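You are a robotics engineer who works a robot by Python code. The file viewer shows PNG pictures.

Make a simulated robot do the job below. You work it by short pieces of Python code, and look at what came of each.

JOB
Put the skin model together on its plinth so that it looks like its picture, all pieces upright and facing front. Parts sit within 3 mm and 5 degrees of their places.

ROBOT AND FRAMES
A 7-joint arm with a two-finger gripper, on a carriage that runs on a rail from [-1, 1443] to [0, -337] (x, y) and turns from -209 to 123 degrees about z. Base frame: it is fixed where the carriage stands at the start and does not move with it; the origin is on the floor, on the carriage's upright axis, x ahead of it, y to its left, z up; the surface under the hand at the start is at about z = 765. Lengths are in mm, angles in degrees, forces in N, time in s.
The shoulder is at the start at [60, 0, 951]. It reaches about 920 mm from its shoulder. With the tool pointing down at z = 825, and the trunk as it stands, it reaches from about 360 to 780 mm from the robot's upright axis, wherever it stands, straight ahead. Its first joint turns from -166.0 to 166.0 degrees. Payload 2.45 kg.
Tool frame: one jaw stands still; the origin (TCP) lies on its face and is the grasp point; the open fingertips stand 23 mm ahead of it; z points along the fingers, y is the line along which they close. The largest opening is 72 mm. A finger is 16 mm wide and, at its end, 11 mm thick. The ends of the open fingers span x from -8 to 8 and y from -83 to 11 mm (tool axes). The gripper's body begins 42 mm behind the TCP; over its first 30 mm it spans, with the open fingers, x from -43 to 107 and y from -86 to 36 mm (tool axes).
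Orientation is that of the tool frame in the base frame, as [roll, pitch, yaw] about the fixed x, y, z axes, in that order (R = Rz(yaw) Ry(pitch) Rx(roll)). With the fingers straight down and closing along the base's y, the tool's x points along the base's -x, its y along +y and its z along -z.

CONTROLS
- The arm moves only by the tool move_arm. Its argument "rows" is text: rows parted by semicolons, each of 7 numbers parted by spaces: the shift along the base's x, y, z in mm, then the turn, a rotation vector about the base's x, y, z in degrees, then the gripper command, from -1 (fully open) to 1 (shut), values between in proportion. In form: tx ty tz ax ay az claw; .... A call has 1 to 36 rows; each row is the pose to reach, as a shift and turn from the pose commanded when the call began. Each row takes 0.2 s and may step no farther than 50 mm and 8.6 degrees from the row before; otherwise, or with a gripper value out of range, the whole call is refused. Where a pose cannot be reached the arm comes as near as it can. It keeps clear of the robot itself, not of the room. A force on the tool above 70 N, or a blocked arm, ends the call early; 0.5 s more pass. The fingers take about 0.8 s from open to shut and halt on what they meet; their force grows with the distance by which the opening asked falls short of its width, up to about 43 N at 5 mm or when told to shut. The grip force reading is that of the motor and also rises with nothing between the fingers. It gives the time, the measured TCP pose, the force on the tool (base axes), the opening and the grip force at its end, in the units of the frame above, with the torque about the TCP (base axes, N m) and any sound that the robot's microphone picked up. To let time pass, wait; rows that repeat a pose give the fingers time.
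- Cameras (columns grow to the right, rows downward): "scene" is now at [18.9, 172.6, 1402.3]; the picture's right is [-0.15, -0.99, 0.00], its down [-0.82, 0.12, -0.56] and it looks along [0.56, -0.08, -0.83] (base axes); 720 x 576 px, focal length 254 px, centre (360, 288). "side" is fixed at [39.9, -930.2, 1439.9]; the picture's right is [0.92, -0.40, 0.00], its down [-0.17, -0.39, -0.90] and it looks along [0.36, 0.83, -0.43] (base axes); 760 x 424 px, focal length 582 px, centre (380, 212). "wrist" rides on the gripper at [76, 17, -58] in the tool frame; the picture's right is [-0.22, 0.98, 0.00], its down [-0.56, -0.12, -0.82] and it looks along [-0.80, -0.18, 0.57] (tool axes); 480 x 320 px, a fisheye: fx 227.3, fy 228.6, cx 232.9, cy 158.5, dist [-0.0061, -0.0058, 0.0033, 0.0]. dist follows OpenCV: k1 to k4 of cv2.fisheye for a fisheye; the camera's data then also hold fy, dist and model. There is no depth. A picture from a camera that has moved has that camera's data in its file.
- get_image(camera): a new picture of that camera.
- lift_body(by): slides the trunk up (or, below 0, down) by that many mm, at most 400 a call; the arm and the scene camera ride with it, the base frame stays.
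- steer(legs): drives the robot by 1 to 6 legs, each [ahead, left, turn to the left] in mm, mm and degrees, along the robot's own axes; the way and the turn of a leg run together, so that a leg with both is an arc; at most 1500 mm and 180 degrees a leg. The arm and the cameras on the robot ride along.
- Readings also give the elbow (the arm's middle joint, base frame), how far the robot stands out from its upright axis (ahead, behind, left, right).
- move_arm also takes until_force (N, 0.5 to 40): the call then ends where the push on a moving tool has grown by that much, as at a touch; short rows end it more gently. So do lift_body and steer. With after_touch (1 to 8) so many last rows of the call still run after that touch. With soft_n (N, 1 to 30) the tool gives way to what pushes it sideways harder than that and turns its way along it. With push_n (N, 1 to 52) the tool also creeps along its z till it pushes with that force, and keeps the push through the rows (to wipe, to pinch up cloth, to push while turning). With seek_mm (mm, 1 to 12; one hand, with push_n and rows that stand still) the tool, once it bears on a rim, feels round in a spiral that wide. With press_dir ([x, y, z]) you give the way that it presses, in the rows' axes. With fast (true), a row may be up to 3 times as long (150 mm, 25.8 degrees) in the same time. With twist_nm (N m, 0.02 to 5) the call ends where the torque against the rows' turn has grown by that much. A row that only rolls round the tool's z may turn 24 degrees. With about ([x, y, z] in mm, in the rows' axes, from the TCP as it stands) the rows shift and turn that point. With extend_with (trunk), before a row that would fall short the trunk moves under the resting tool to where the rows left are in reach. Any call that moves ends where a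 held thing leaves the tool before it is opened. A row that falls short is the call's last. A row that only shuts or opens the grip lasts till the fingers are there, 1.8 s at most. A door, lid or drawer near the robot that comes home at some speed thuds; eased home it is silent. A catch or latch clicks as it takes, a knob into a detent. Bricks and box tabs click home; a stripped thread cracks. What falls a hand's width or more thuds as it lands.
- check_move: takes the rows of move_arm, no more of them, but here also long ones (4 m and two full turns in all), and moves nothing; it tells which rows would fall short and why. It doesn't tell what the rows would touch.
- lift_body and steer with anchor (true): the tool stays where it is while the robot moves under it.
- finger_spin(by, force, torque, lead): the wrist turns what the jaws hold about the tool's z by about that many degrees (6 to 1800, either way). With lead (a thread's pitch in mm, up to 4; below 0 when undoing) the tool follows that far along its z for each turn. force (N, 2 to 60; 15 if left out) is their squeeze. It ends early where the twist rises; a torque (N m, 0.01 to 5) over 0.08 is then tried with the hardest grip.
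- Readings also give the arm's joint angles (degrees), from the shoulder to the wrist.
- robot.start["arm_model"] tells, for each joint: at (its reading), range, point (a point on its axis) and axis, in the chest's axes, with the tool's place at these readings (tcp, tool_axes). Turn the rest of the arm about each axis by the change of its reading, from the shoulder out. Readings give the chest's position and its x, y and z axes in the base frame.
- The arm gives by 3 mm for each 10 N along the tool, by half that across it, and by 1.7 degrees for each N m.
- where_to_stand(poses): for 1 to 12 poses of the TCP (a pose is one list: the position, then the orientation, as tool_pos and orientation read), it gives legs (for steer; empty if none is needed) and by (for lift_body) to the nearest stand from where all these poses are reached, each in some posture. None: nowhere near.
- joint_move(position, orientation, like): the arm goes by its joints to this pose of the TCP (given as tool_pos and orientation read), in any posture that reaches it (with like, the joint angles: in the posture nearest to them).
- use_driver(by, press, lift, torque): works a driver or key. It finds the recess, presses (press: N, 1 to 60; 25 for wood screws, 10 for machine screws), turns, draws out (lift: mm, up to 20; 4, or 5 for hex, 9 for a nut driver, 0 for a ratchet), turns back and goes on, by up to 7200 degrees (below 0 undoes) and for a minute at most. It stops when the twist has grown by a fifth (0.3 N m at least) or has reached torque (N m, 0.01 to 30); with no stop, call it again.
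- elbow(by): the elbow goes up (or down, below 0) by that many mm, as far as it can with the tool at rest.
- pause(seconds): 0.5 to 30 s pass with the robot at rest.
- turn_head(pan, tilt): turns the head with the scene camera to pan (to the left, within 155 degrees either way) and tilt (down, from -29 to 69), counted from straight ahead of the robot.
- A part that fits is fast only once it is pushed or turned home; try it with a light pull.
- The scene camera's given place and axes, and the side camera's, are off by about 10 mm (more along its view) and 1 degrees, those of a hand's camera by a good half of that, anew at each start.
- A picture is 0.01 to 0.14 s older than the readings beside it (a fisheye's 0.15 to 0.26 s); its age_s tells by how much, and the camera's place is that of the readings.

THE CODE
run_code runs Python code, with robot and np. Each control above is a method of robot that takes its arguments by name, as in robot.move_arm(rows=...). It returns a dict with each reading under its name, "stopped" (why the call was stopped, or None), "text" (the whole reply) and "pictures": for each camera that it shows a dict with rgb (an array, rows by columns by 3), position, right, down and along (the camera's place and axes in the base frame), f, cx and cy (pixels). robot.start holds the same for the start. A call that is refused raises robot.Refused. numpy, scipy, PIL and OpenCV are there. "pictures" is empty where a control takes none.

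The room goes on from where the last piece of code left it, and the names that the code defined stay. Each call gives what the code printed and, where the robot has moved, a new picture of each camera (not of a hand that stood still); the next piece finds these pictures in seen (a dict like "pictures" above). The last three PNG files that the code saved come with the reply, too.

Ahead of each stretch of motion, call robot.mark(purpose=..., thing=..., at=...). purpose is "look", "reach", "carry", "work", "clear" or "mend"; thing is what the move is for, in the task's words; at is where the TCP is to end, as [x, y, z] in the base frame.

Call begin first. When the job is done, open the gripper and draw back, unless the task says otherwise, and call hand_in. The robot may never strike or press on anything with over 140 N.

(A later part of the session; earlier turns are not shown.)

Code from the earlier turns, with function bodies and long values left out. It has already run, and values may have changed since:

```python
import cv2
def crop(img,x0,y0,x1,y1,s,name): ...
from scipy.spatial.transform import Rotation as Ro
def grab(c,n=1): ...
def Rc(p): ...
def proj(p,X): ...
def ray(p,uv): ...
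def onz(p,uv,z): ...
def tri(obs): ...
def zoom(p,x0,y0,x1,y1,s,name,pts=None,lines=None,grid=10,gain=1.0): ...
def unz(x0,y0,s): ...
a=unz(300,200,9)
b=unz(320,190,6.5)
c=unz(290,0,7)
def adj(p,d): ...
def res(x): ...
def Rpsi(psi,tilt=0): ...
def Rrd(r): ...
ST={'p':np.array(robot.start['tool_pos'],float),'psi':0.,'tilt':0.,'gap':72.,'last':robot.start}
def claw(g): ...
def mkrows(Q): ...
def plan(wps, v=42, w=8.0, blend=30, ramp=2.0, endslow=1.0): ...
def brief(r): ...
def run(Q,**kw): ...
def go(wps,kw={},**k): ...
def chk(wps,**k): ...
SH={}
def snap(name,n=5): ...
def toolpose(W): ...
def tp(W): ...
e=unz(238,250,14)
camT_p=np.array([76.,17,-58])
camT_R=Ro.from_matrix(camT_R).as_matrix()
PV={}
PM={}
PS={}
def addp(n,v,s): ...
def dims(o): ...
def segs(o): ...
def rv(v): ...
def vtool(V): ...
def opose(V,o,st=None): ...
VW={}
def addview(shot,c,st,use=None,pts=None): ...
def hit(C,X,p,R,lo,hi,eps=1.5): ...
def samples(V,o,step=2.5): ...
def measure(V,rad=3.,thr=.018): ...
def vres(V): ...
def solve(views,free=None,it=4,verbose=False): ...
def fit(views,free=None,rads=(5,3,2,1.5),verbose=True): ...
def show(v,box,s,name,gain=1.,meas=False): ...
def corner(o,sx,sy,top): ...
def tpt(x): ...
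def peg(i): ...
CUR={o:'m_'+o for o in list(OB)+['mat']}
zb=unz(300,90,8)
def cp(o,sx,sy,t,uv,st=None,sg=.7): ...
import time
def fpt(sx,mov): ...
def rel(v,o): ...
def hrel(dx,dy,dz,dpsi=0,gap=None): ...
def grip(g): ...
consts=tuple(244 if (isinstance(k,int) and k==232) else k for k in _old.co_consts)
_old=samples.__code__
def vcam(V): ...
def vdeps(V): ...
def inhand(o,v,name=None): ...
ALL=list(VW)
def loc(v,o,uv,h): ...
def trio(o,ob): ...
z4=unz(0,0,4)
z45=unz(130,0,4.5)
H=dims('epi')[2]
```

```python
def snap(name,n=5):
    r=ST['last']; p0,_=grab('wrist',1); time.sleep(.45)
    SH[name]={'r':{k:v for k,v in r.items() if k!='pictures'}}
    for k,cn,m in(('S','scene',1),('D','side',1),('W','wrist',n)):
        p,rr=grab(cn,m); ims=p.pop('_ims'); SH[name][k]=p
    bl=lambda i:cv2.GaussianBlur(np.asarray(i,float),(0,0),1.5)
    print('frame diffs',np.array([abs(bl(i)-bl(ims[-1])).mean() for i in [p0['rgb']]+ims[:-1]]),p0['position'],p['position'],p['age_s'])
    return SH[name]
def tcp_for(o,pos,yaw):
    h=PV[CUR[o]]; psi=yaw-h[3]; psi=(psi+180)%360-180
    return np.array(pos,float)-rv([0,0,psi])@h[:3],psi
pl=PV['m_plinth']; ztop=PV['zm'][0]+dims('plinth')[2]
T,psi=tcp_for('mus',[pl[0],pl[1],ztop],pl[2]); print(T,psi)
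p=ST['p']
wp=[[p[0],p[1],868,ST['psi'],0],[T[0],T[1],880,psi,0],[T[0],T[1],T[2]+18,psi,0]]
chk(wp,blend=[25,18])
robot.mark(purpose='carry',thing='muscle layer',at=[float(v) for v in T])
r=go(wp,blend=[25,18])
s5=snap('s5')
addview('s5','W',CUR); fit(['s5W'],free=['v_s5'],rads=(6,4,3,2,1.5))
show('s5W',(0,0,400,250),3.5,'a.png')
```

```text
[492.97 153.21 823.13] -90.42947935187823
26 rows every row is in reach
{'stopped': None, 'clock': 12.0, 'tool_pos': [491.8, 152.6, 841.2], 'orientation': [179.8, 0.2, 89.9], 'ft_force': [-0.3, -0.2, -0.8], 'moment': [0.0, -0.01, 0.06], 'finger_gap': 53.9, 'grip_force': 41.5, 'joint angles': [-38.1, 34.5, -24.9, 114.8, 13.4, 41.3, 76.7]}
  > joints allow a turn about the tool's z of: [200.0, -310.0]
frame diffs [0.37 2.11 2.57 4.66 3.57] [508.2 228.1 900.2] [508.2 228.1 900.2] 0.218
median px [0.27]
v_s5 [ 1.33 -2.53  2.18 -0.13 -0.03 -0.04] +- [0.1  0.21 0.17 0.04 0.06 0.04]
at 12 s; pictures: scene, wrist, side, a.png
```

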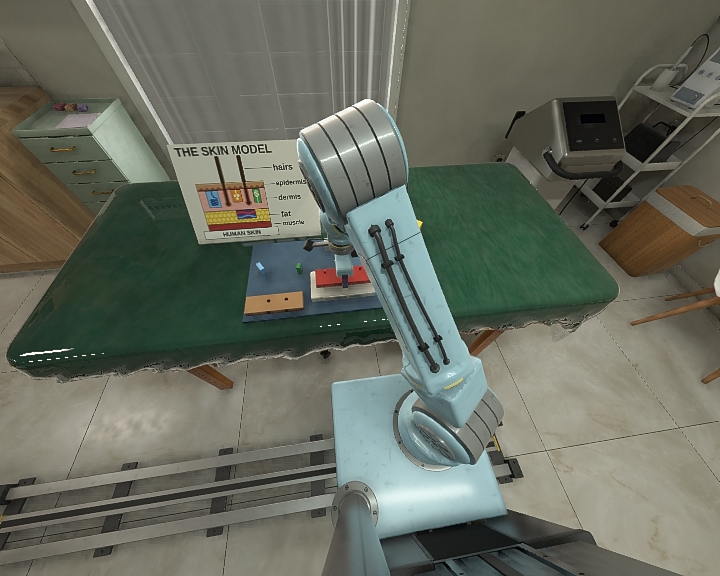

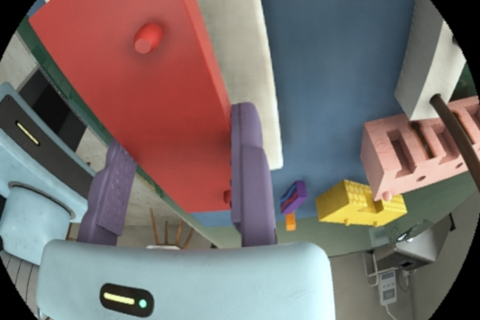

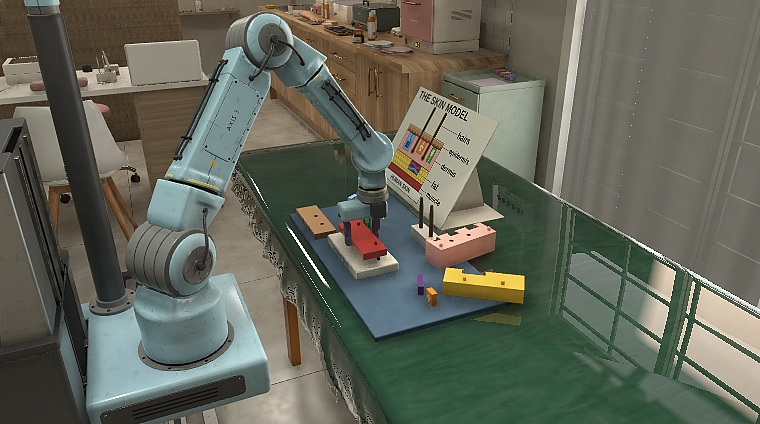

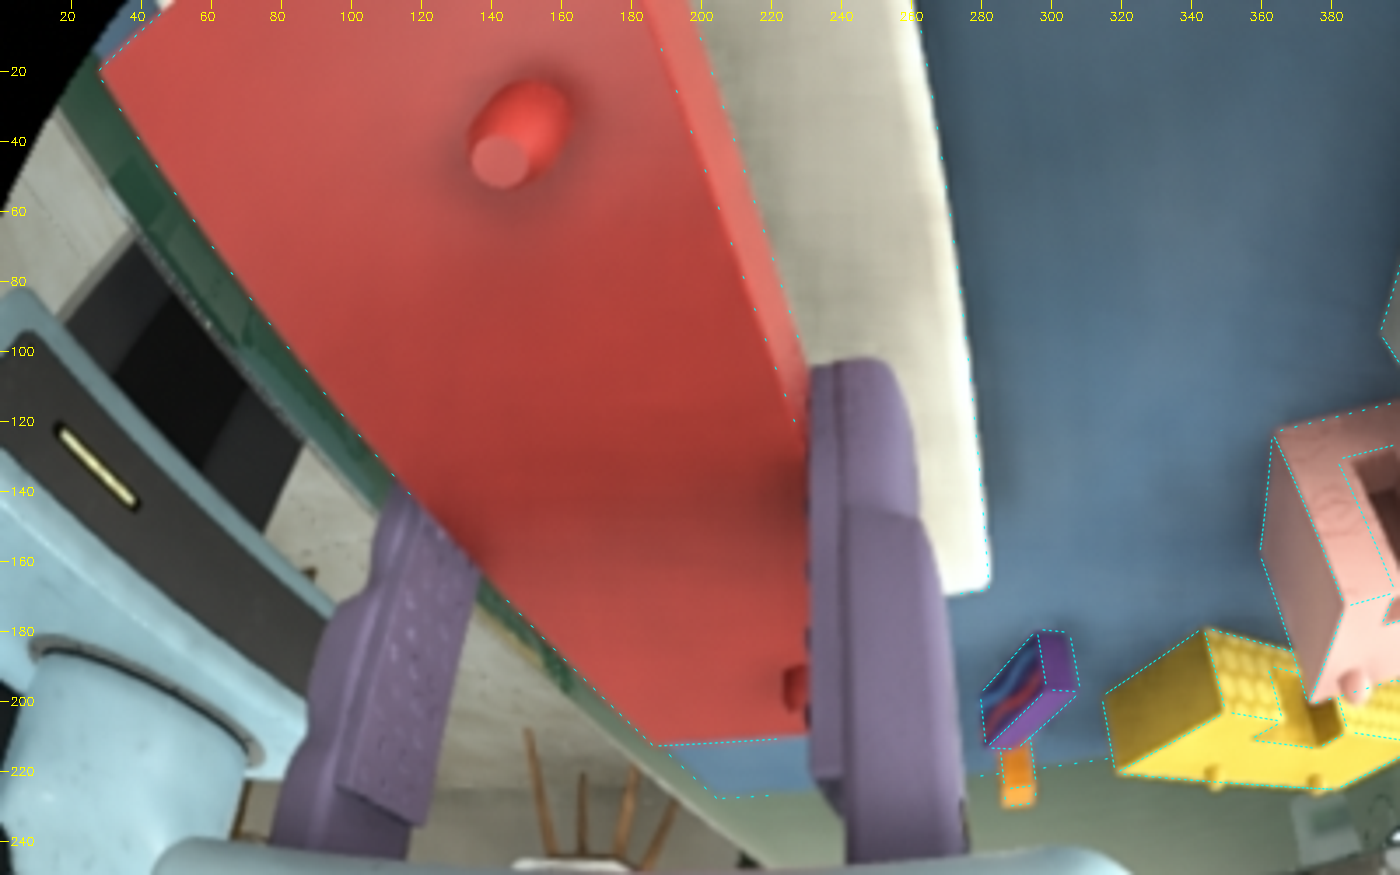

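```python
w,rr=grab('wrist',6); print(w['position'],w['age_s'],{k:v for k,v in rr.items() if k!='pictures'})
def shift(A,B,box):
    x0,y0,x1,y1=box; f=lambda I:cv2.cvtColor(I[y0:y1,x0:x1],cv2.COLOR_RGB2GRAY).astype(np.float32)
    M=np.eye(2,3,dtype=np.float32); cc,M=cv2.findTransformECC(f(A),f(B),M,cv2.MOTION_TRANSLATION); return M[:,2]
print(shift(s5['W']['rgb'],w['rgb'],(350,20,470,200)),shift(seen['wrist']['rgb'],w['rgb'],(350,20,470,200)))
zoom(w,300,80,480,240,7,'a.png')
zoom(s5['D'],315,195,415,290,11,'b.png'); zoom(s5['S'],300,250,390,310,12,'c.png')
```

```text
[508.2 228.1 900.2] 0.218 {'stopped': None, 'text': 'taken', 'taken': ''}
[-0. -0.] [-0. -0.]
at 12 s; pictures: a.png, b.png, c.png
```

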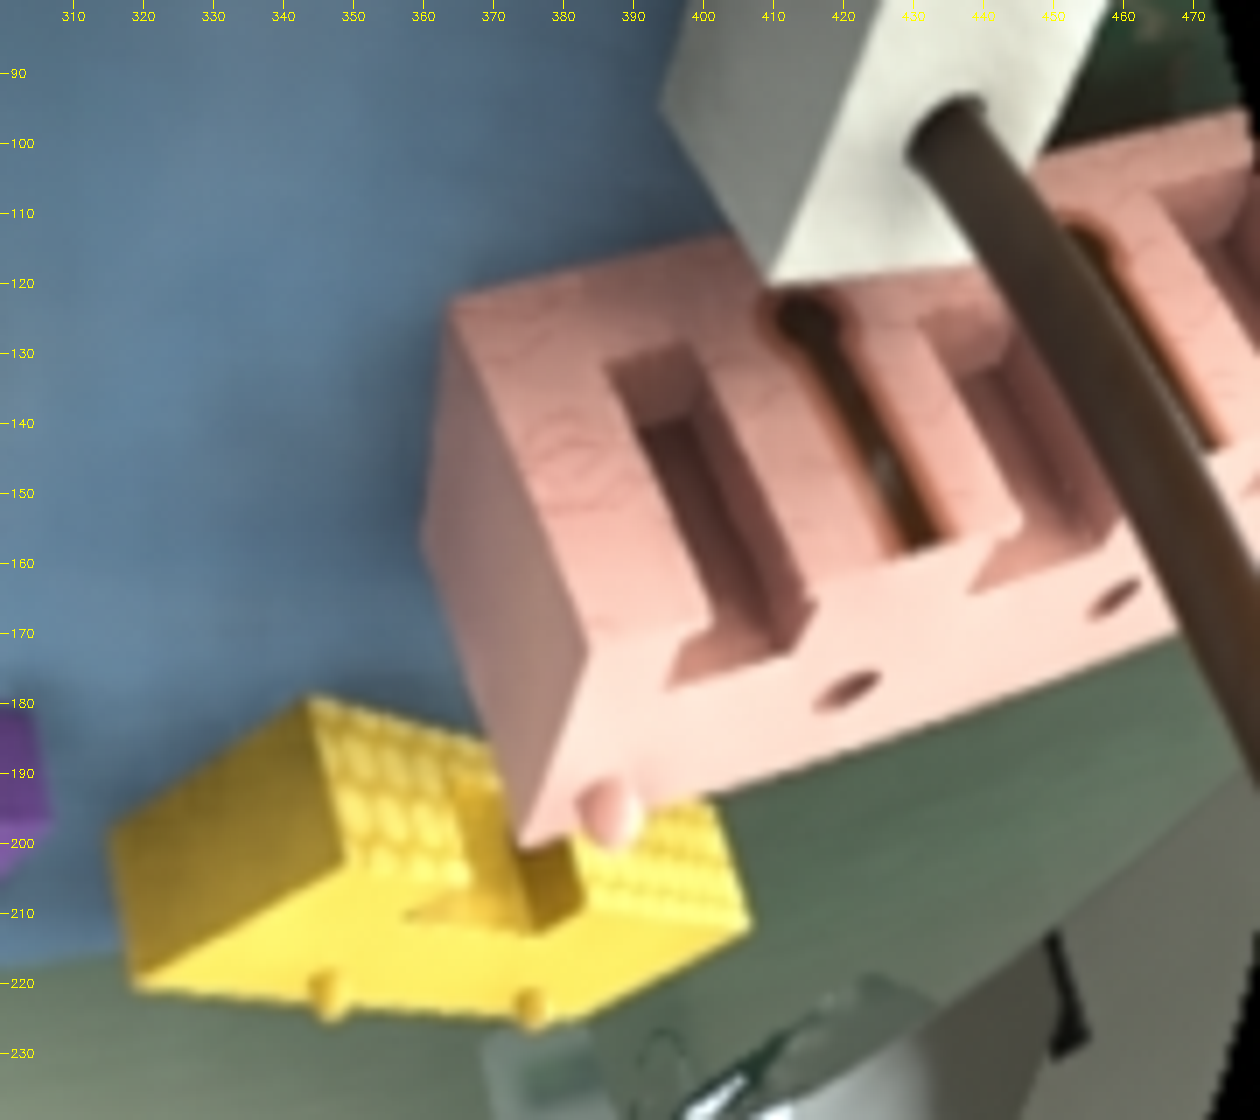

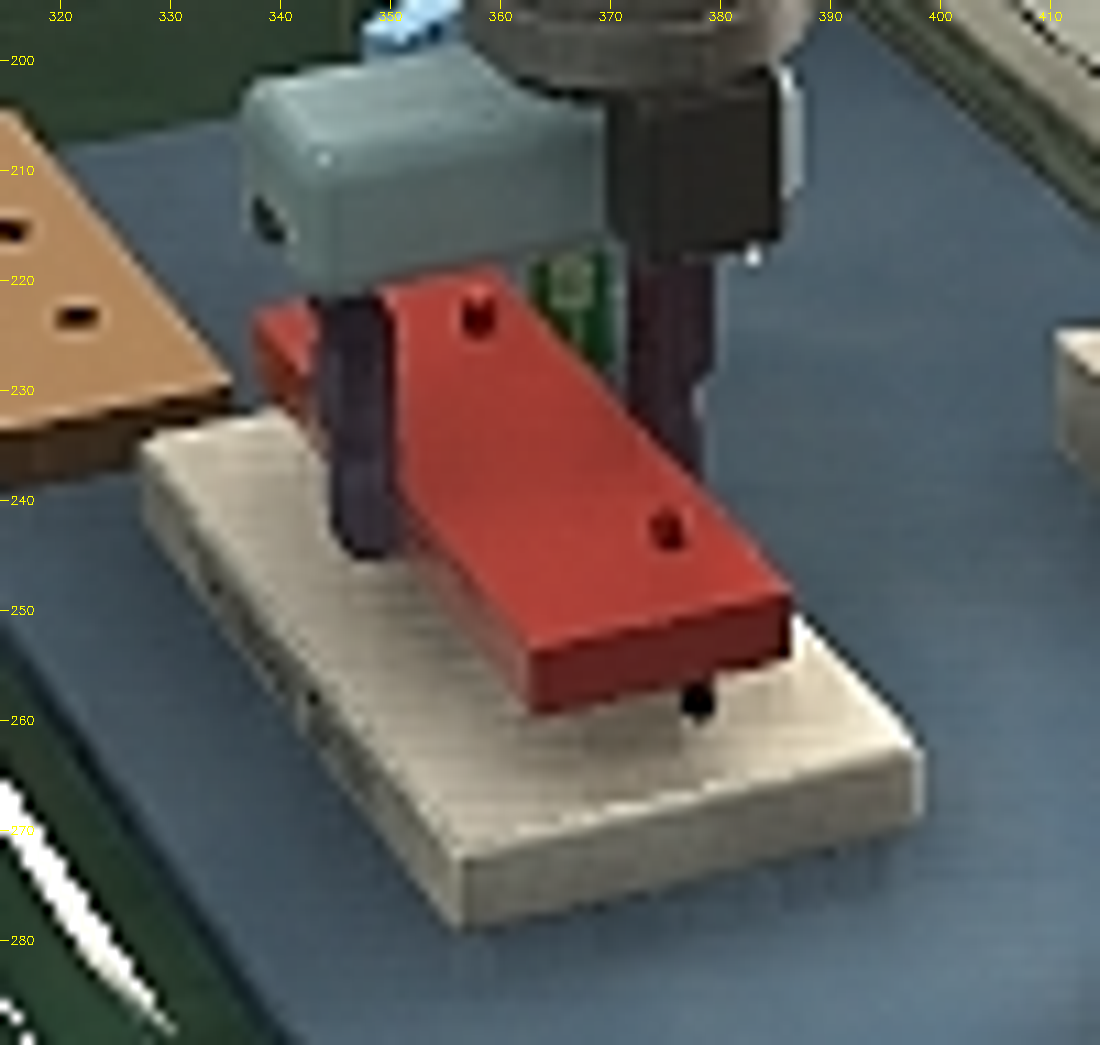

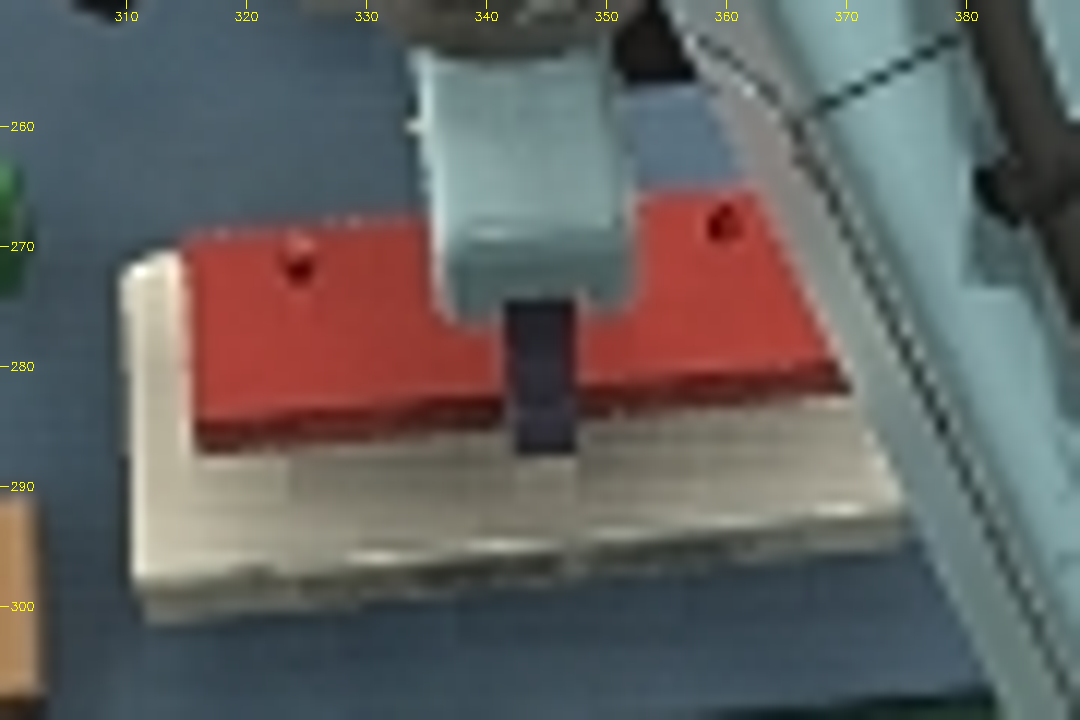

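```python
def snap(name,n=4):
    r=ST['last']; SH[name]={'r':{k:v for k,v in r.items() if k!='pictures'},'cmd':[*ST['p'],ST['psi']]}
    for k,cn,m in(('S','scene',1),('D','side',1),('W','wrist',n)):
        p,rr=grab(cn,m); p.pop('_ims'); SH[name][k]=p
    return SH[name]
r=robot.pause(seconds=.5); ST['last']=r; brief(r)
s6=snap('s6'); print(s6['W']['position'],shift(s5['W']['rgb'],s6['W']['rgb'],(350,20,470,200)))
del VW['s5W']
# pockets have lips: lip width, lip thickness
addp('lip',[2,2],[1,1])
def segs(o):
    d=dims(o); hx,hy,H=d[0]/2,d[1]/2,d[2]; S=[]; X,Y,Z=np.eye(3); lw,lt=PV['lip']
    N=PV['n_'+o].reshape(-1,4) if 'n_'+o in PV else []
    for sx in(-1,1):
        for z,sz in((0,-1),(H,1)):
            if sx==-1 and sz==1 and len(N):
                ys=[hy]+[v for n in N for v in(n[0]+n[1]/2,n[0]-n[1]/2)]+[-hy]
                for i in range(0,len(ys),2): S.append(([-hx,ys[i],H],[-hx,ys[i+1],H],-X,Z))
            else: S.append(([sx*hx,-hy,z],[sx*hx,hy,z],sx*X,sz*Z))
            S.append(([-hx,sx*hy,z],[hx,sx*hy,z],sx*Y,sz*Z))
        for sy in(-1,1): S.append(([sx*hx,sy*hy,0],[sx*hx,sy*hy,H],sx*X,sy*Y))
    for yc,w,dp,h in N:
        S.append(([-hx+dp,yc-w/2,H],[-hx+dp,yc+w/2,H],Z,Z))
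        S.append(([-hx,yc-w/2+lw,H-h],[-hx,yc+w/2-lw,H-h],-X,-X))
        for sy in(-1,1):
            S.append(([-hx+lt,yc+sy*w/2,H],[-hx+dp,yc+sy*w/2,H],Z,Z))
            S.append(([-hx,yc+sy*(w/2-lw),H],[-hx,yc+sy*(w/2-lw),H-h],-X,-X))
    return np.array(S,float)
def vdeps(V):
    D={'c'+V['c'],'i'+V['c'],'v_'+V['shot'],'zm','slab','lip'}
    for o in V['E']: D|={'d_'+o,V['st'][o],'n_'+o}
    for q in V['pts']: D|=set(q[3])
    return D
PV['n_der'][[3,7,11]]=[39,29,34]; PM['n_der'][:]=PV['n_der']
addp('h_mus2',PV['h_mus'],[3,3,3,2,1,1]); CUR['mus']='h_mus2'
addview('s6','W',CUR); fit(['s6W'],free=['v_s6','h_mus2'],rads=(6,4,3,2,1.5))
addview('s6','D',CUR,use=['mus','plinth']); V=addview('s6','S',CUR,use=['mus','plinth']); V['mask']=lambda uv:uv[:,0]<360+(uv[:,1]-265)*.48
ALL=list(VW); fit(ALL,rads=(3,2,1.5,1.5))
def orel(v,o,base):
    V=VW[v]; p,R=opose(V,base); q,Q=opose(V,o); return R.T@(q-p),Ro.from_matrix(R.T@Q).as_euler('zyx',degrees=True)
print(orel('s6W','mus','plinth'))
show('s6W',(0,0,480,250),3,'a.png'); show('s6D',(315,195,415,290),10,'b.png'); show('s6W',(340,80,480,220),7,'c.png')
```

```text
{'stopped': None, 'clock': 12.5, 'tool_pos': [491.8, 152.7, 840.9], 'orientation': [180.0, 0.1, 89.4], 'ft_force': [1.0, -0.4, -1.1], 'moment': [0.01, -0.02, -0.01], 'finger_gap': 53.9, 'grip_force': 42.0, 'joint angles': [-38.2, 34.5, -25.0, 114.9, 13.5, 41.2, 77.1]}
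  > mean force: [-0.33, -0.08, -0.66]
[510.6 227.  899.7] [2.43 1.32]
median px [0.23]
h_mus2 [ -3.39 -27.05 -23.36  89.69   0.68   0.1 ] +- [0.12 0.13 0.19 0.16 0.33 0.13]
v_s6 [-0.96 -2.94  0.25 -0.06  0.08  0.14] +- [0.09 0.19 0.17 0.04 0.06 0.04]
median px [0.13 0.12 0.1  0.11 0.13 0.14 0.12 0.11 0.2  0.19]
cS [-3.12  5.93 10.71 -1.22 -0.2   0.7 ] +- [1.94 3.14 2.76 0.18 0.18 0.18]
cD [-0.35  5.04 -5.21  0.25  0.19 -0.07] +- [2.79 2.55 2.44 0.08 0.08 0.15]
cW [-1.67 -0.26  2.33 -0.28  0.24  0.36] +- [0.47 0.5  0.96 0.09 0.1  0.16]
zm [778.48] +- [1.01]
d_plinth [ 99.53 188.28  20.12] +- [0.26 0.6  0.17]
m_plinth [466.6  157.97  -0.39] +- [0.52 0.56 0.16]
d_mus [ 55.   160.    15.06] +- [4.   4.   0.18]
m_mus [464.13 -65.41 176.06] +- [0.41 0.42 0.16]
d_fat [ 55.  160.   31.4] +- [4.   4.   0.11]
m_fat [ 637.56  -82.32 -126.24] +- [0.52 0.56 0.17]
d_der [ 55.  160.   49.5] +- [4.   4.   0.15]
m_der [674.82  69.26 -80.45] +- [0.51 0.65 0.18]
d_epi [ 55.   160.    15.56] +- [4.   4.   0.41]
m_epi [421.98 356.62  -0.16] +- [0.99 1.06 0.28]
d_ves [11.94 47.1  21.28] +- [0.19 0.46 0.18]
m_ves [525.23 -21.05 -25.36] +- [0.42 0.45 0.28]
d_ora [12.05 23.37 29.12] +- [0.18 0.23 0.13]
m_ora [521.31 -76.7    0.46] +- [0.44 0.43 0.54]
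d_gre [11.78 17.9  36.4 ] +- [1.72 2.02 2.32]
m_gre [531.62 283.76  77.71] +- [1.61 1.25 6.97]
d_blu [14.31 29.51 39.07] +- [1.04 2.05 0.96]
m_blu [541.17 400.31 132.07] +- [1.31 1.69 3.05]
d_stand [34.16 89.65 27.39] +- [0.27 0.81 0.15]
m_stand [631.27 156.96  -0.21] +- [0.63 0.69 0.24]
d_mat [296.52 575.55   8.  ] +- [0.93 1.37 3.  ]
m_mat [525.83 155.94  -0.08] +- [0.65 0.7  0.15]
slab [ 55.21 160.02] +- [0.12 0.25]
n_fat [-22.27  48.21  15.86  24.23] +- [0.42 0.78 0.28 0.86]
n_der [ 47.52  30.47  15.53  39.82 -10.39  22.18  15.74  30.18 -57.98  18.53  15.94  35.07] +- [0.84 1.61 0.99 0.51 0.26 0.61 0.57 0.45 0.19 0.53 0.49 0.37]
pegs_plinth [ 13.64  65.48  13.92 -66.03   4.39] +- [0.53 0.82 0.47 0.73 0.52]
v_s0 [ 0.11  0.57 -0.01  0.13  0.08 -0.05] +- [0.7  0.66 0.67 0.12 0.14 0.11]
v_s1 [-0.34 -1.19  2.01  0.05  0.01 -0.71] +- [0.58 0.51 0.63 0.1  0.11 0.09]
v_s2 [-1.11 -4.5   4.67  0.21  0.3  -1.4 ] +- [0.44 0.49 0.46 0.1  0.1  0.09]
fing [ 7.52 22.85  0.95  0.74] +- [0.2  0.88 0.42 0.61]
v_s3 [ 0.06  0.02  0.06 -0.07 -0.01 -0.09] +- [0.43 0.46 0.42 0.1  0.1  0.1 ]
iW [-0.09 -0.01  0.    0.02  0.  ] +- [0.23 0.1  0.28 0.26 0.  ]
iS [-0.19  0.05  0.01] +- [0.49 0.48 0.49]
iD [ 0.17 -0.01 -0.02] +- [0.95 0.5  0.5 ]
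h_mus [ -2.28 -27.29 -23.88  89.95   0.74  -0.02] +- [0.42 0.42 0.97 0.24 0.42 0.17]
v_s4 [ 0.17  0.02 -0.87 -0.01  0.01 -0.03] +- [0.43 0.45 0.41 0.09 0.09 0.09]
lip [2.97 2.  ] +- [0.27 1.  ]
h_mus2 [ -2.46 -27.35 -23.97  89.74   0.71   0.09] +- [0.42 0.4  0.95 0.2  0.31 0.13]
v_s6 [-0.02 -0.35  0.55  0.02  0.1   0.07] +- [0.56 0.56 0.41 0.08 0.09 0.09]
(array([-0.84, -4.46, 39.7 ]), array([-0.42, -0.85,  0.07]))
at 13 s; pictures: scene, wrist, side, a.png, b.png, c.png
```

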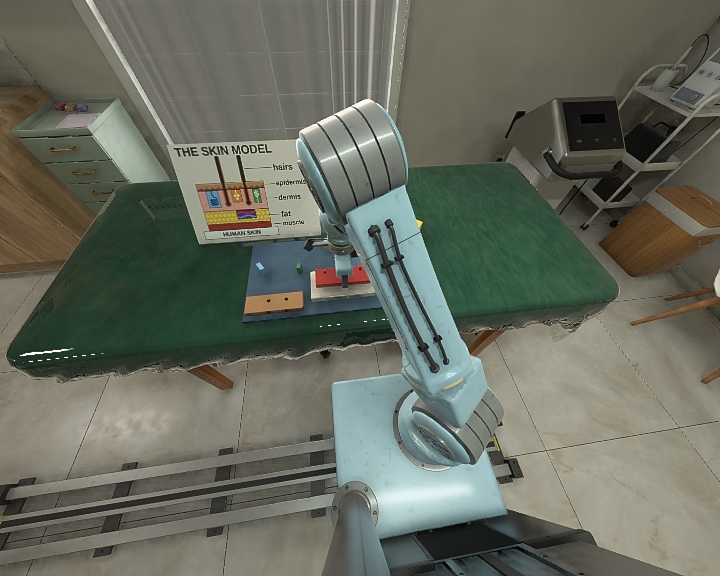

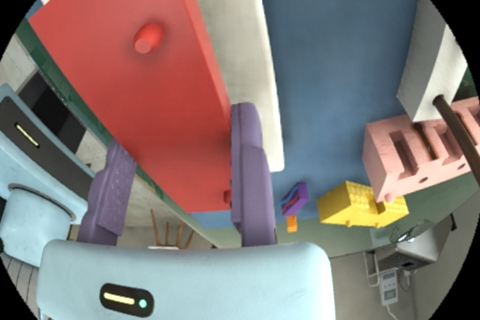

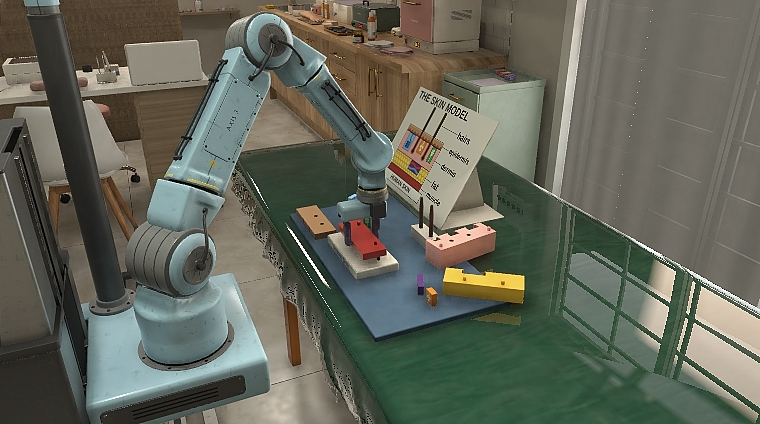

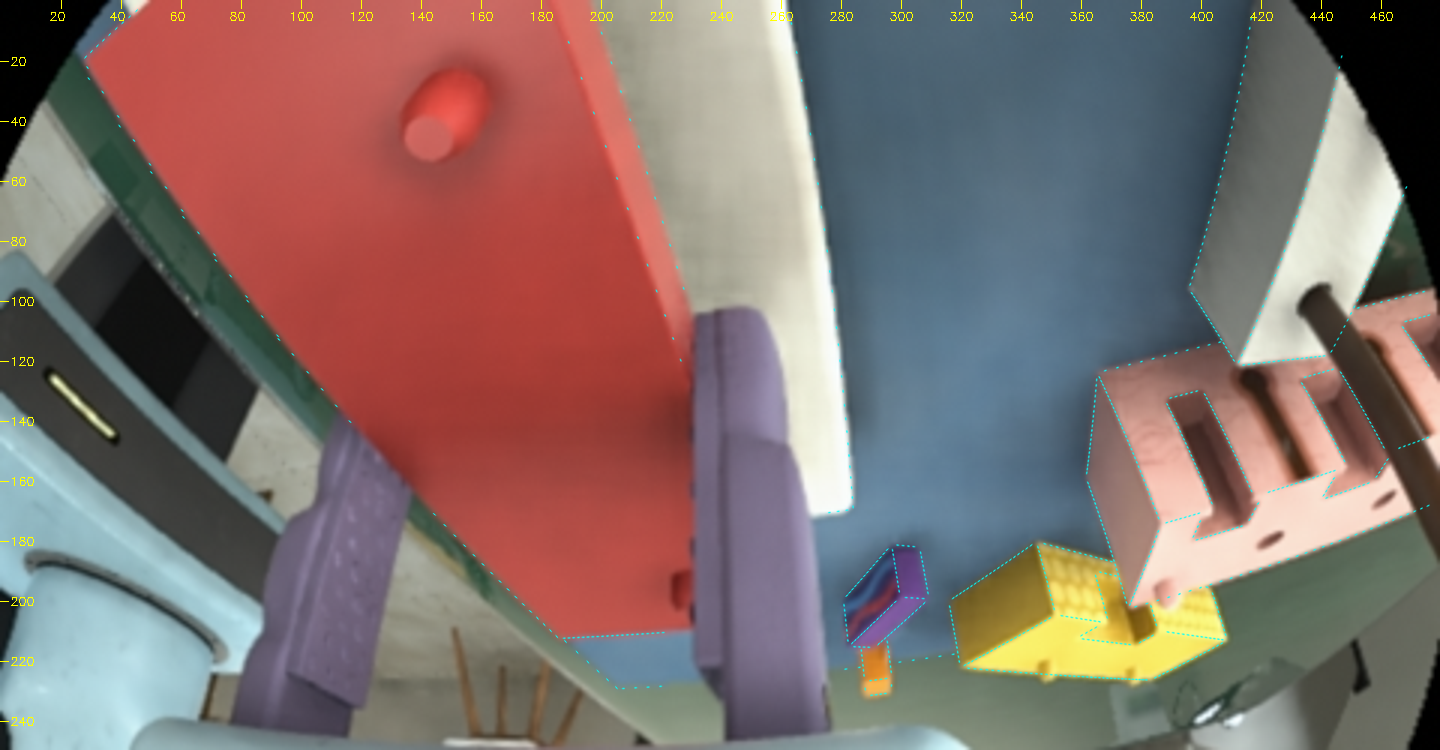

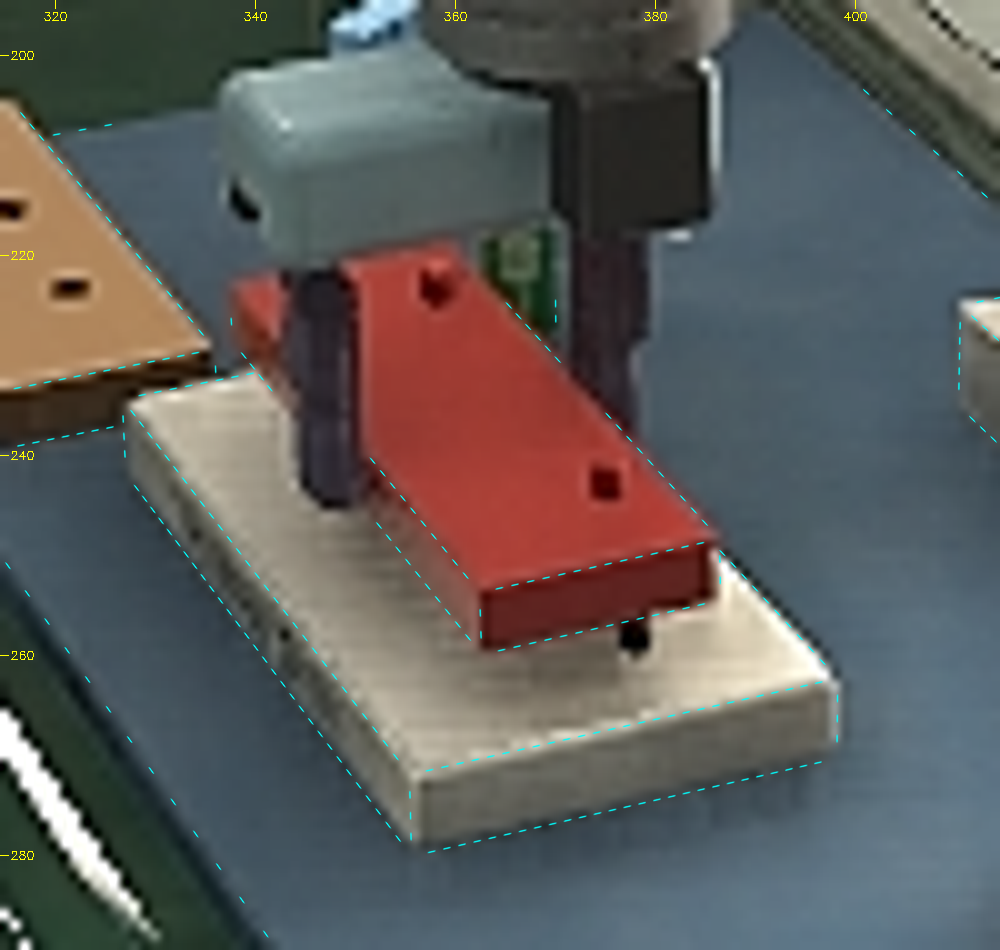

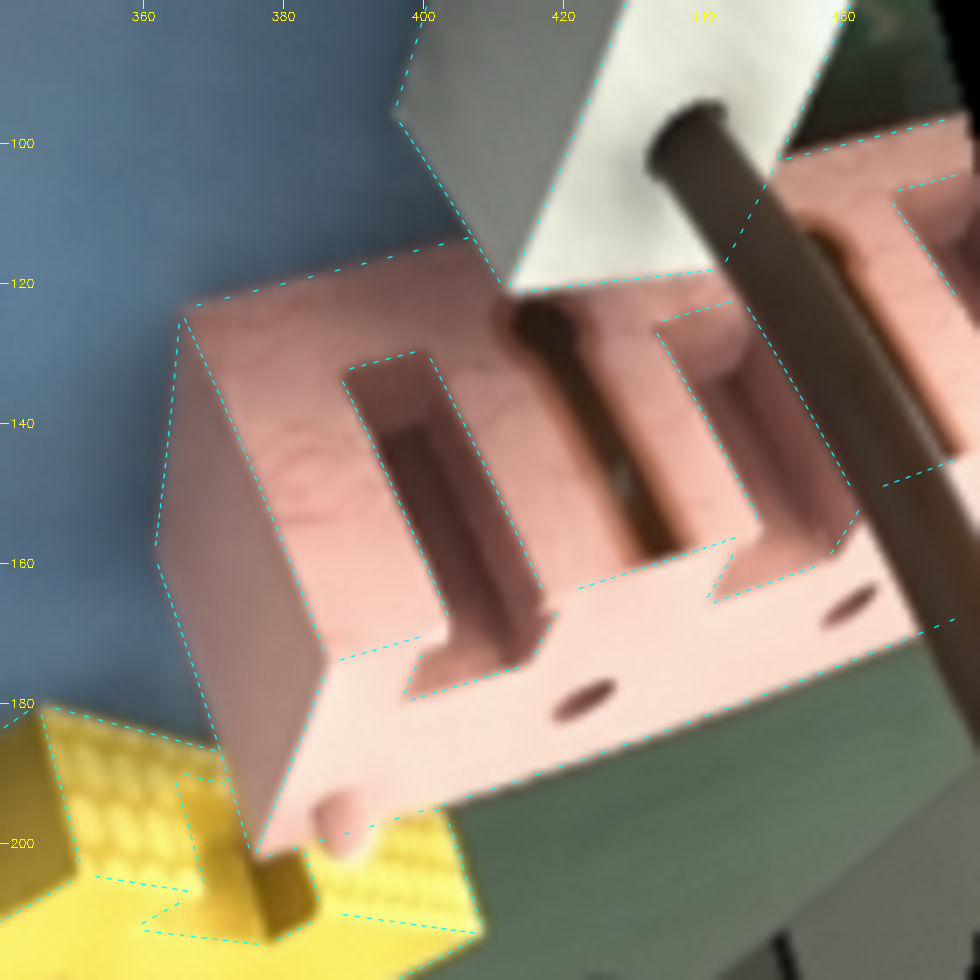

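```python
def target(v,o,base,pos,yaw=0):
    # commanded pose that brings held o to pos/yaw in base's frame
    V=VW[v]; pb,Rb=opose(V,base); q,Q=opose(V,o); tp_,_=vtool(V)
    dy=yaw-orel(v,o,base)[1][0]; new=pb+Rb@np.array(pos,float)-rv([0,0,dy])@(q-tp_)
    c=SH[V['shot']]['cmd']; return np.array(c[:3])+new-tp_,c[3]+dy
T,psi=target('s6W','mus','plinth',[-.1,-.2,dims('plinth')[2]]); print(T,psi,ST['p'])
def lower(T,psi,hs,F=7,gap=None):
    g=ST['gap'] if gap is None else gap; p=ST['p']; Q=[]
    for i,h in enumerate(hs):
        f=[.6,1][min(i,1)]; Q.append([p[0]+(T[0]-p[0])*f,p[1]+(T[1]-p[1])*f,T[2]+h,ST['psi']+(psi-ST['psi'])*f,g,ST['tilt']])
    return run(Q,until_force=F)
r=lower(T,psi,[17,14,11,8.5,6,3.5,1.5,0,-1.5,-3])
```

```text
[493.75 157.67 821.54] -90.00532745674717 [492.97 153.21 841.13]
RESYNC
{'stopped': "stopped in row 9: the force on the tool changed by as much as was asked; the commanded pose now lies on the row's line, as far along as the tool got", 'clock': 14.9, 'tool_pos': [491.6, 156.1, 824.0], 'orientation': [-179.7, 0.0, 89.9], 'ft_force': [0.6, -0.4, -1.0], 'moment': [-0.03, -0.03, 0.01], 'finger_gap': 53.9, 'grip_force': 41.5, 'joint angles': [-37.4, 36.7, -23.6, 114.6, 15.2, 39.5, 76.5]}
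  > joints allow a turn about the tool's z of: [200.0, -320.0]
  > stopped in row 9: the force on the tool changed by as much as was asked; the commanded pose now lies on the row's line, as far along as the tool got
at 15 s; pictures: scene, wrist, side
```

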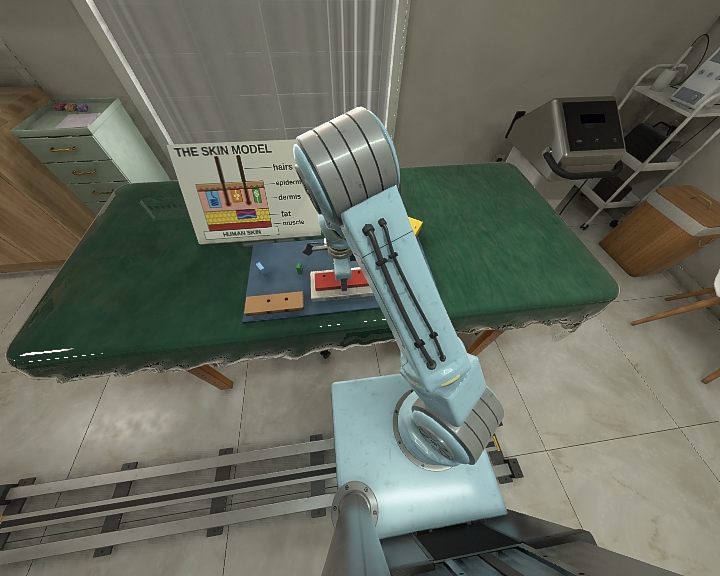

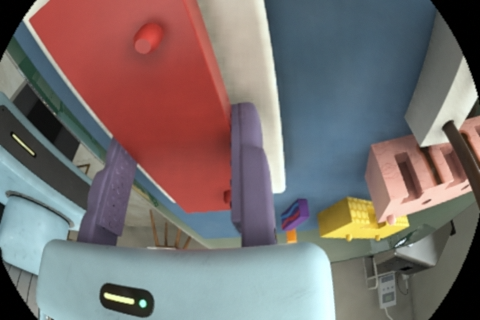

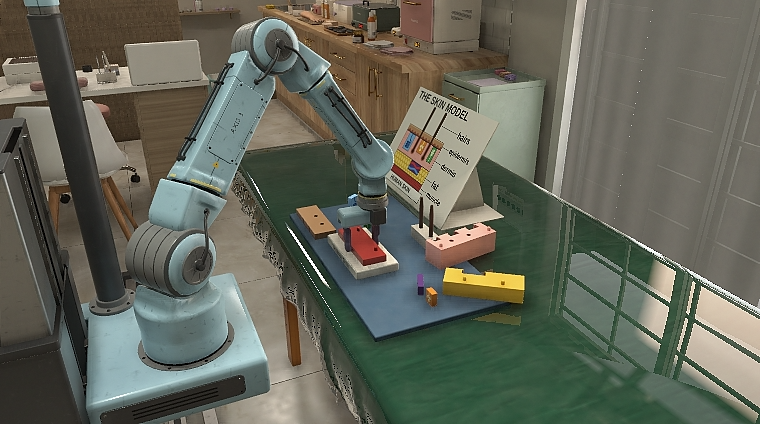

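```python
ST['p']=np.array([T[0],T[1],824.2])
def run(Q,**kw):
    Q=[np.array(list(q)+[0]*(6-len(q)),float) for q in Q]
    for i in range(0,len(Q),36):
        q=Q[i:i+36]; off=ST['p']-np.array(ST['last']['tool_pos']); p0=ST['p'].copy()
        r=robot.move_arm(rows=mkrows(q),**kw); ST['last']=r
        ST.update(p=np.array(q[-1][:3]),psi=float(q[-1][3]),gap=float(q[-1][4]),tilt=float(q[-1][5]))
        if r['stopped'] or 'push_n' in kw:
            m=np.array(r['tool_pos'],float)+off
            if np.linalg.norm(m[:2]-ST['p'][:2])<3 and 'seek_mm' not in kw and 'soft_n' not in kw: ST['p'][2]=m[2]
            else: ST['p']=m; ST['psi']=(r['orientation'][2]%360)-180; print('FULL RESYNC')
            break
    brief(r); return r
def addview(shot,c,st,use=None,pts=None):
    s=SH[shot]; p,R=toolpose(s['W']); R2=Rrd(s['r']); R=Ro.concatenate([R,R2]).mean(); p=.3*p+.7*np.array(s['r']['tool_pos'])
    if 'v_'+shot not in PV: addp('v_'+shot,np.zeros(6),[1,1,1,.2,.2,.25])
    V={'shot':shot,'c':c,'p':s[c],'st':dict(st),'use':list(use or st),'tp':p,'tR':R.as_matrix(),'gap':s['r']['finger_gap'],'pts':pts or [],'E':{}}
    V['lin']=(s[c]['rgb']/255.)
    VW[shot+c]=V; return V
s7=snap('s7'); addp('h_mus3',PV['h_mus2'],[1,1,1,1,1,1]); CUR['mus']='h_mus3'
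addview('s7','W',CUR); addview('s7','D',CUR,use=['mus','plinth'])
fit(['s7W','s7D'],free=['v_s7','h_mus3'],rads=(6,4,3,2,1.5)); print(orel('s7W','mus','plinth'))
show('s7W',(0,0,480,250),3,'a.png'); zoom(s7['D'],315,195,415,290,10,'b.png')
```

```text
median px [0.11 0.26]
h_mus3 [ -2.36 -27.33 -24.28  90.     0.61  -0.11] +- [0.11 0.12 0.17 0.15 0.31 0.11]
v_s7 [ 1.91 -1.23  0.47  0.04  0.07 -0.08] +- [0.07 0.16 0.07 0.03 0.04 0.04]
(array([-0.03, -0.56, 22.19]), array([ 0.21, -0.27, -0.13]))
at 15 s; pictures: a.png, b.png
```

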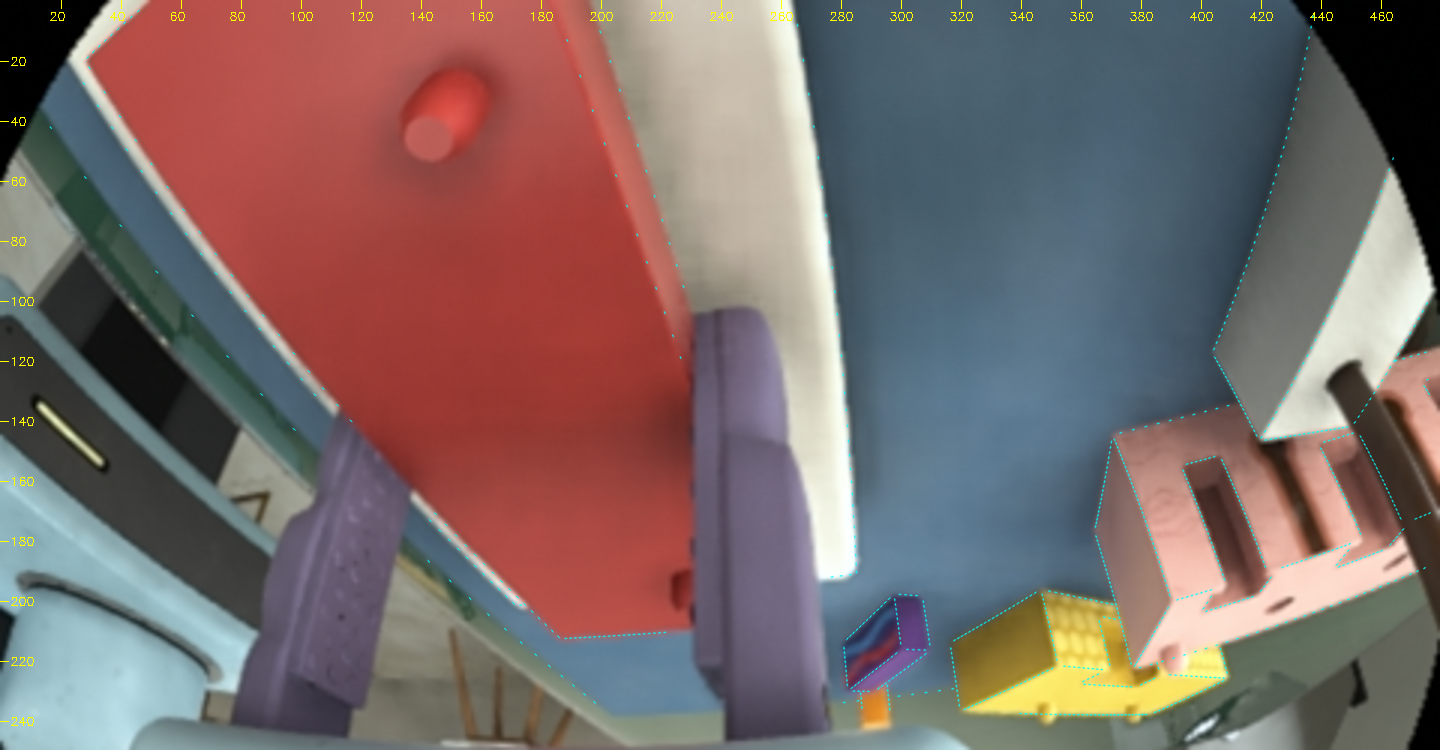

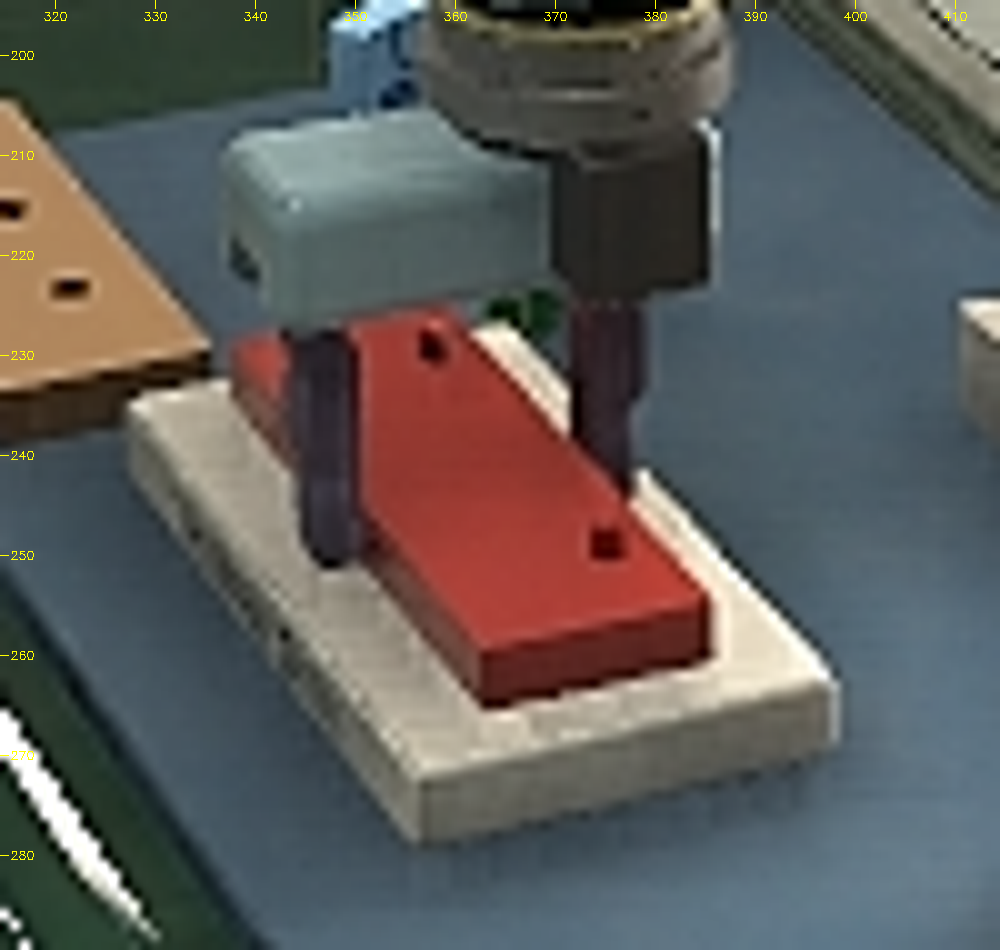

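```python
robot.mark(purpose='work',thing='muscle layer',at=[float(T[0]),float(T[1]),821.5])
p=ST['p'].copy()
r=run([[p[0],p[1],p[2]-d,ST['psi'],0] for d in(1.5,3,4.2,4.8,5)])
s8=snap('s8'); addview('s8','W',CUR); addview('s8','D',CUR,use=['mus','plinth'])
fit(['s8W','s8D'],free=['v_s8','h_mus3'],rads=(4,3,2,1.5)); print(orel('s8W','mus','plinth'))
```

```text
{'stopped': None, 'clock': 16.0, 'tool_pos': [491.9, 156.1, 823.9], 'orientation': [-179.6, 0.0, 90.1], 'ft_force': [-1.5, -3.2, 14.2], 'moment': [-0.4, 0.15, -0.03], 'finger_gap': 54.5, 'grip_force': 41.6, 'joint angles': [-37.3, 36.8, -23.5, 114.4, 15.2, 39.7, 76.3]}
  > joints allow a turn about the tool's z of: [200.0, -320.0]
median px [0.12 0.26]
h_mus3 [ -2.37 -27.31 -24.28  90.05   0.64  -0.18] +- [0.11 0.12 0.17 0.14 0.31 0.11]
v_s8 [ 1.78 -1.28  0.49  0.08  0.06 -0.19] +- [0.07 0.16 0.07 0.03 0.04 0.04]
(array([ 0.12, -0.57, 22.16]), array([ 0.28, -0.24, -0.12]))
at 16 s; pictures: scene, wrist, side
```

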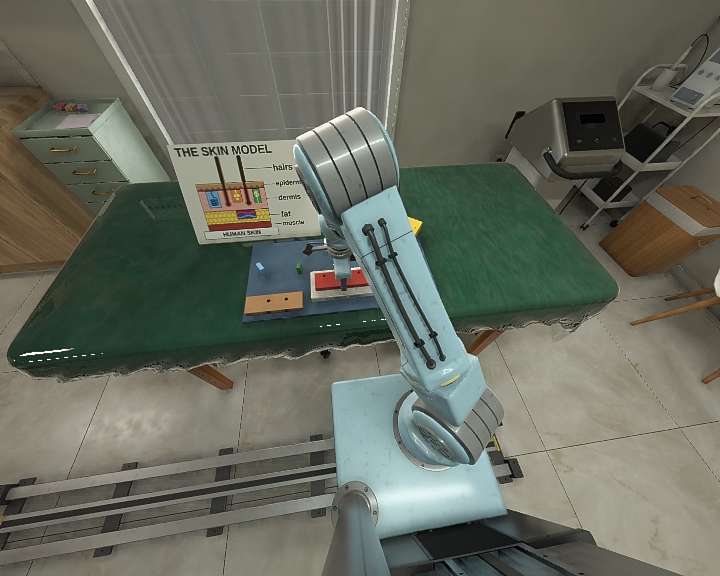

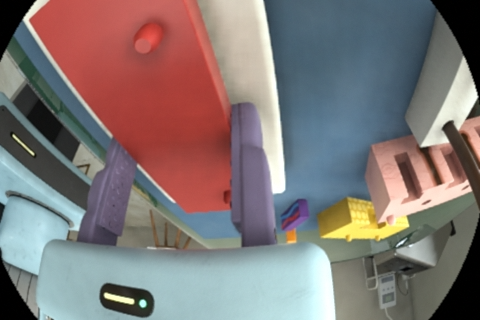

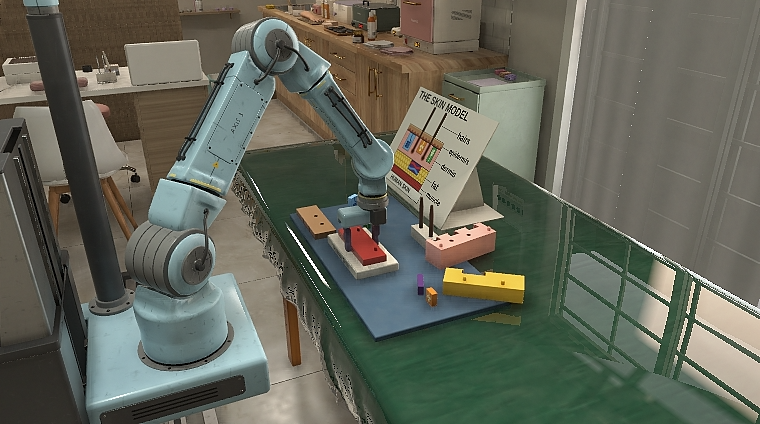

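```python
p=ST['p'].copy()
r=run([[p[0],p[1],p[2]-d,ST['psi'],0] for d in(2,3.8,4.6,4.8)])
s9=snap('s9'); addview('s9','W',CUR); addview('s9','D',CUR,use=['mus','plinth'])
fit(['s9W','s9D'],free=['v_s9','h_mus3'],rads=(4,3,2,1.5)); print(orel('s9W','mus','plinth'))
zoom(s9['D'],345,240,405,285,18,'b.png'); zoom(s9['W'],170,0,300,200,5,'a.png')
```

```text
{'stopped': None, 'clock': 16.9, 'tool_pos': [491.9, 156.1, 823.9], 'orientation': [-179.6, 0.0, 90.1], 'ft_force': [-3.9, -3.0, 23.8], 'moment': [0.3, 0.41, 0.15], 'finger_gap': 54.5, 'grip_force': 41.5, 'joint angles': [-37.3, 36.9, -23.5, 114.3, 15.2, 39.7, 76.3]}
  > joints allow a turn about the tool's z of: [200.0, -320.0]
median px [0.12 0.25]
h_mus3 [ -2.37 -27.3  -24.25  90.06   0.65  -0.17] +- [0.11 0.12 0.17 0.14 0.31 0.11]
v_s9 [ 1.82 -1.27  0.46  0.07  0.07 -0.2 ] +- [0.07 0.16 0.06 0.03 0.04 0.04]
(array([ 0.16, -0.54, 22.17]), array([ 0.29, -0.24, -0.14]))
at 17 s; pictures: scene, wrist, side, b.png, a.png
```

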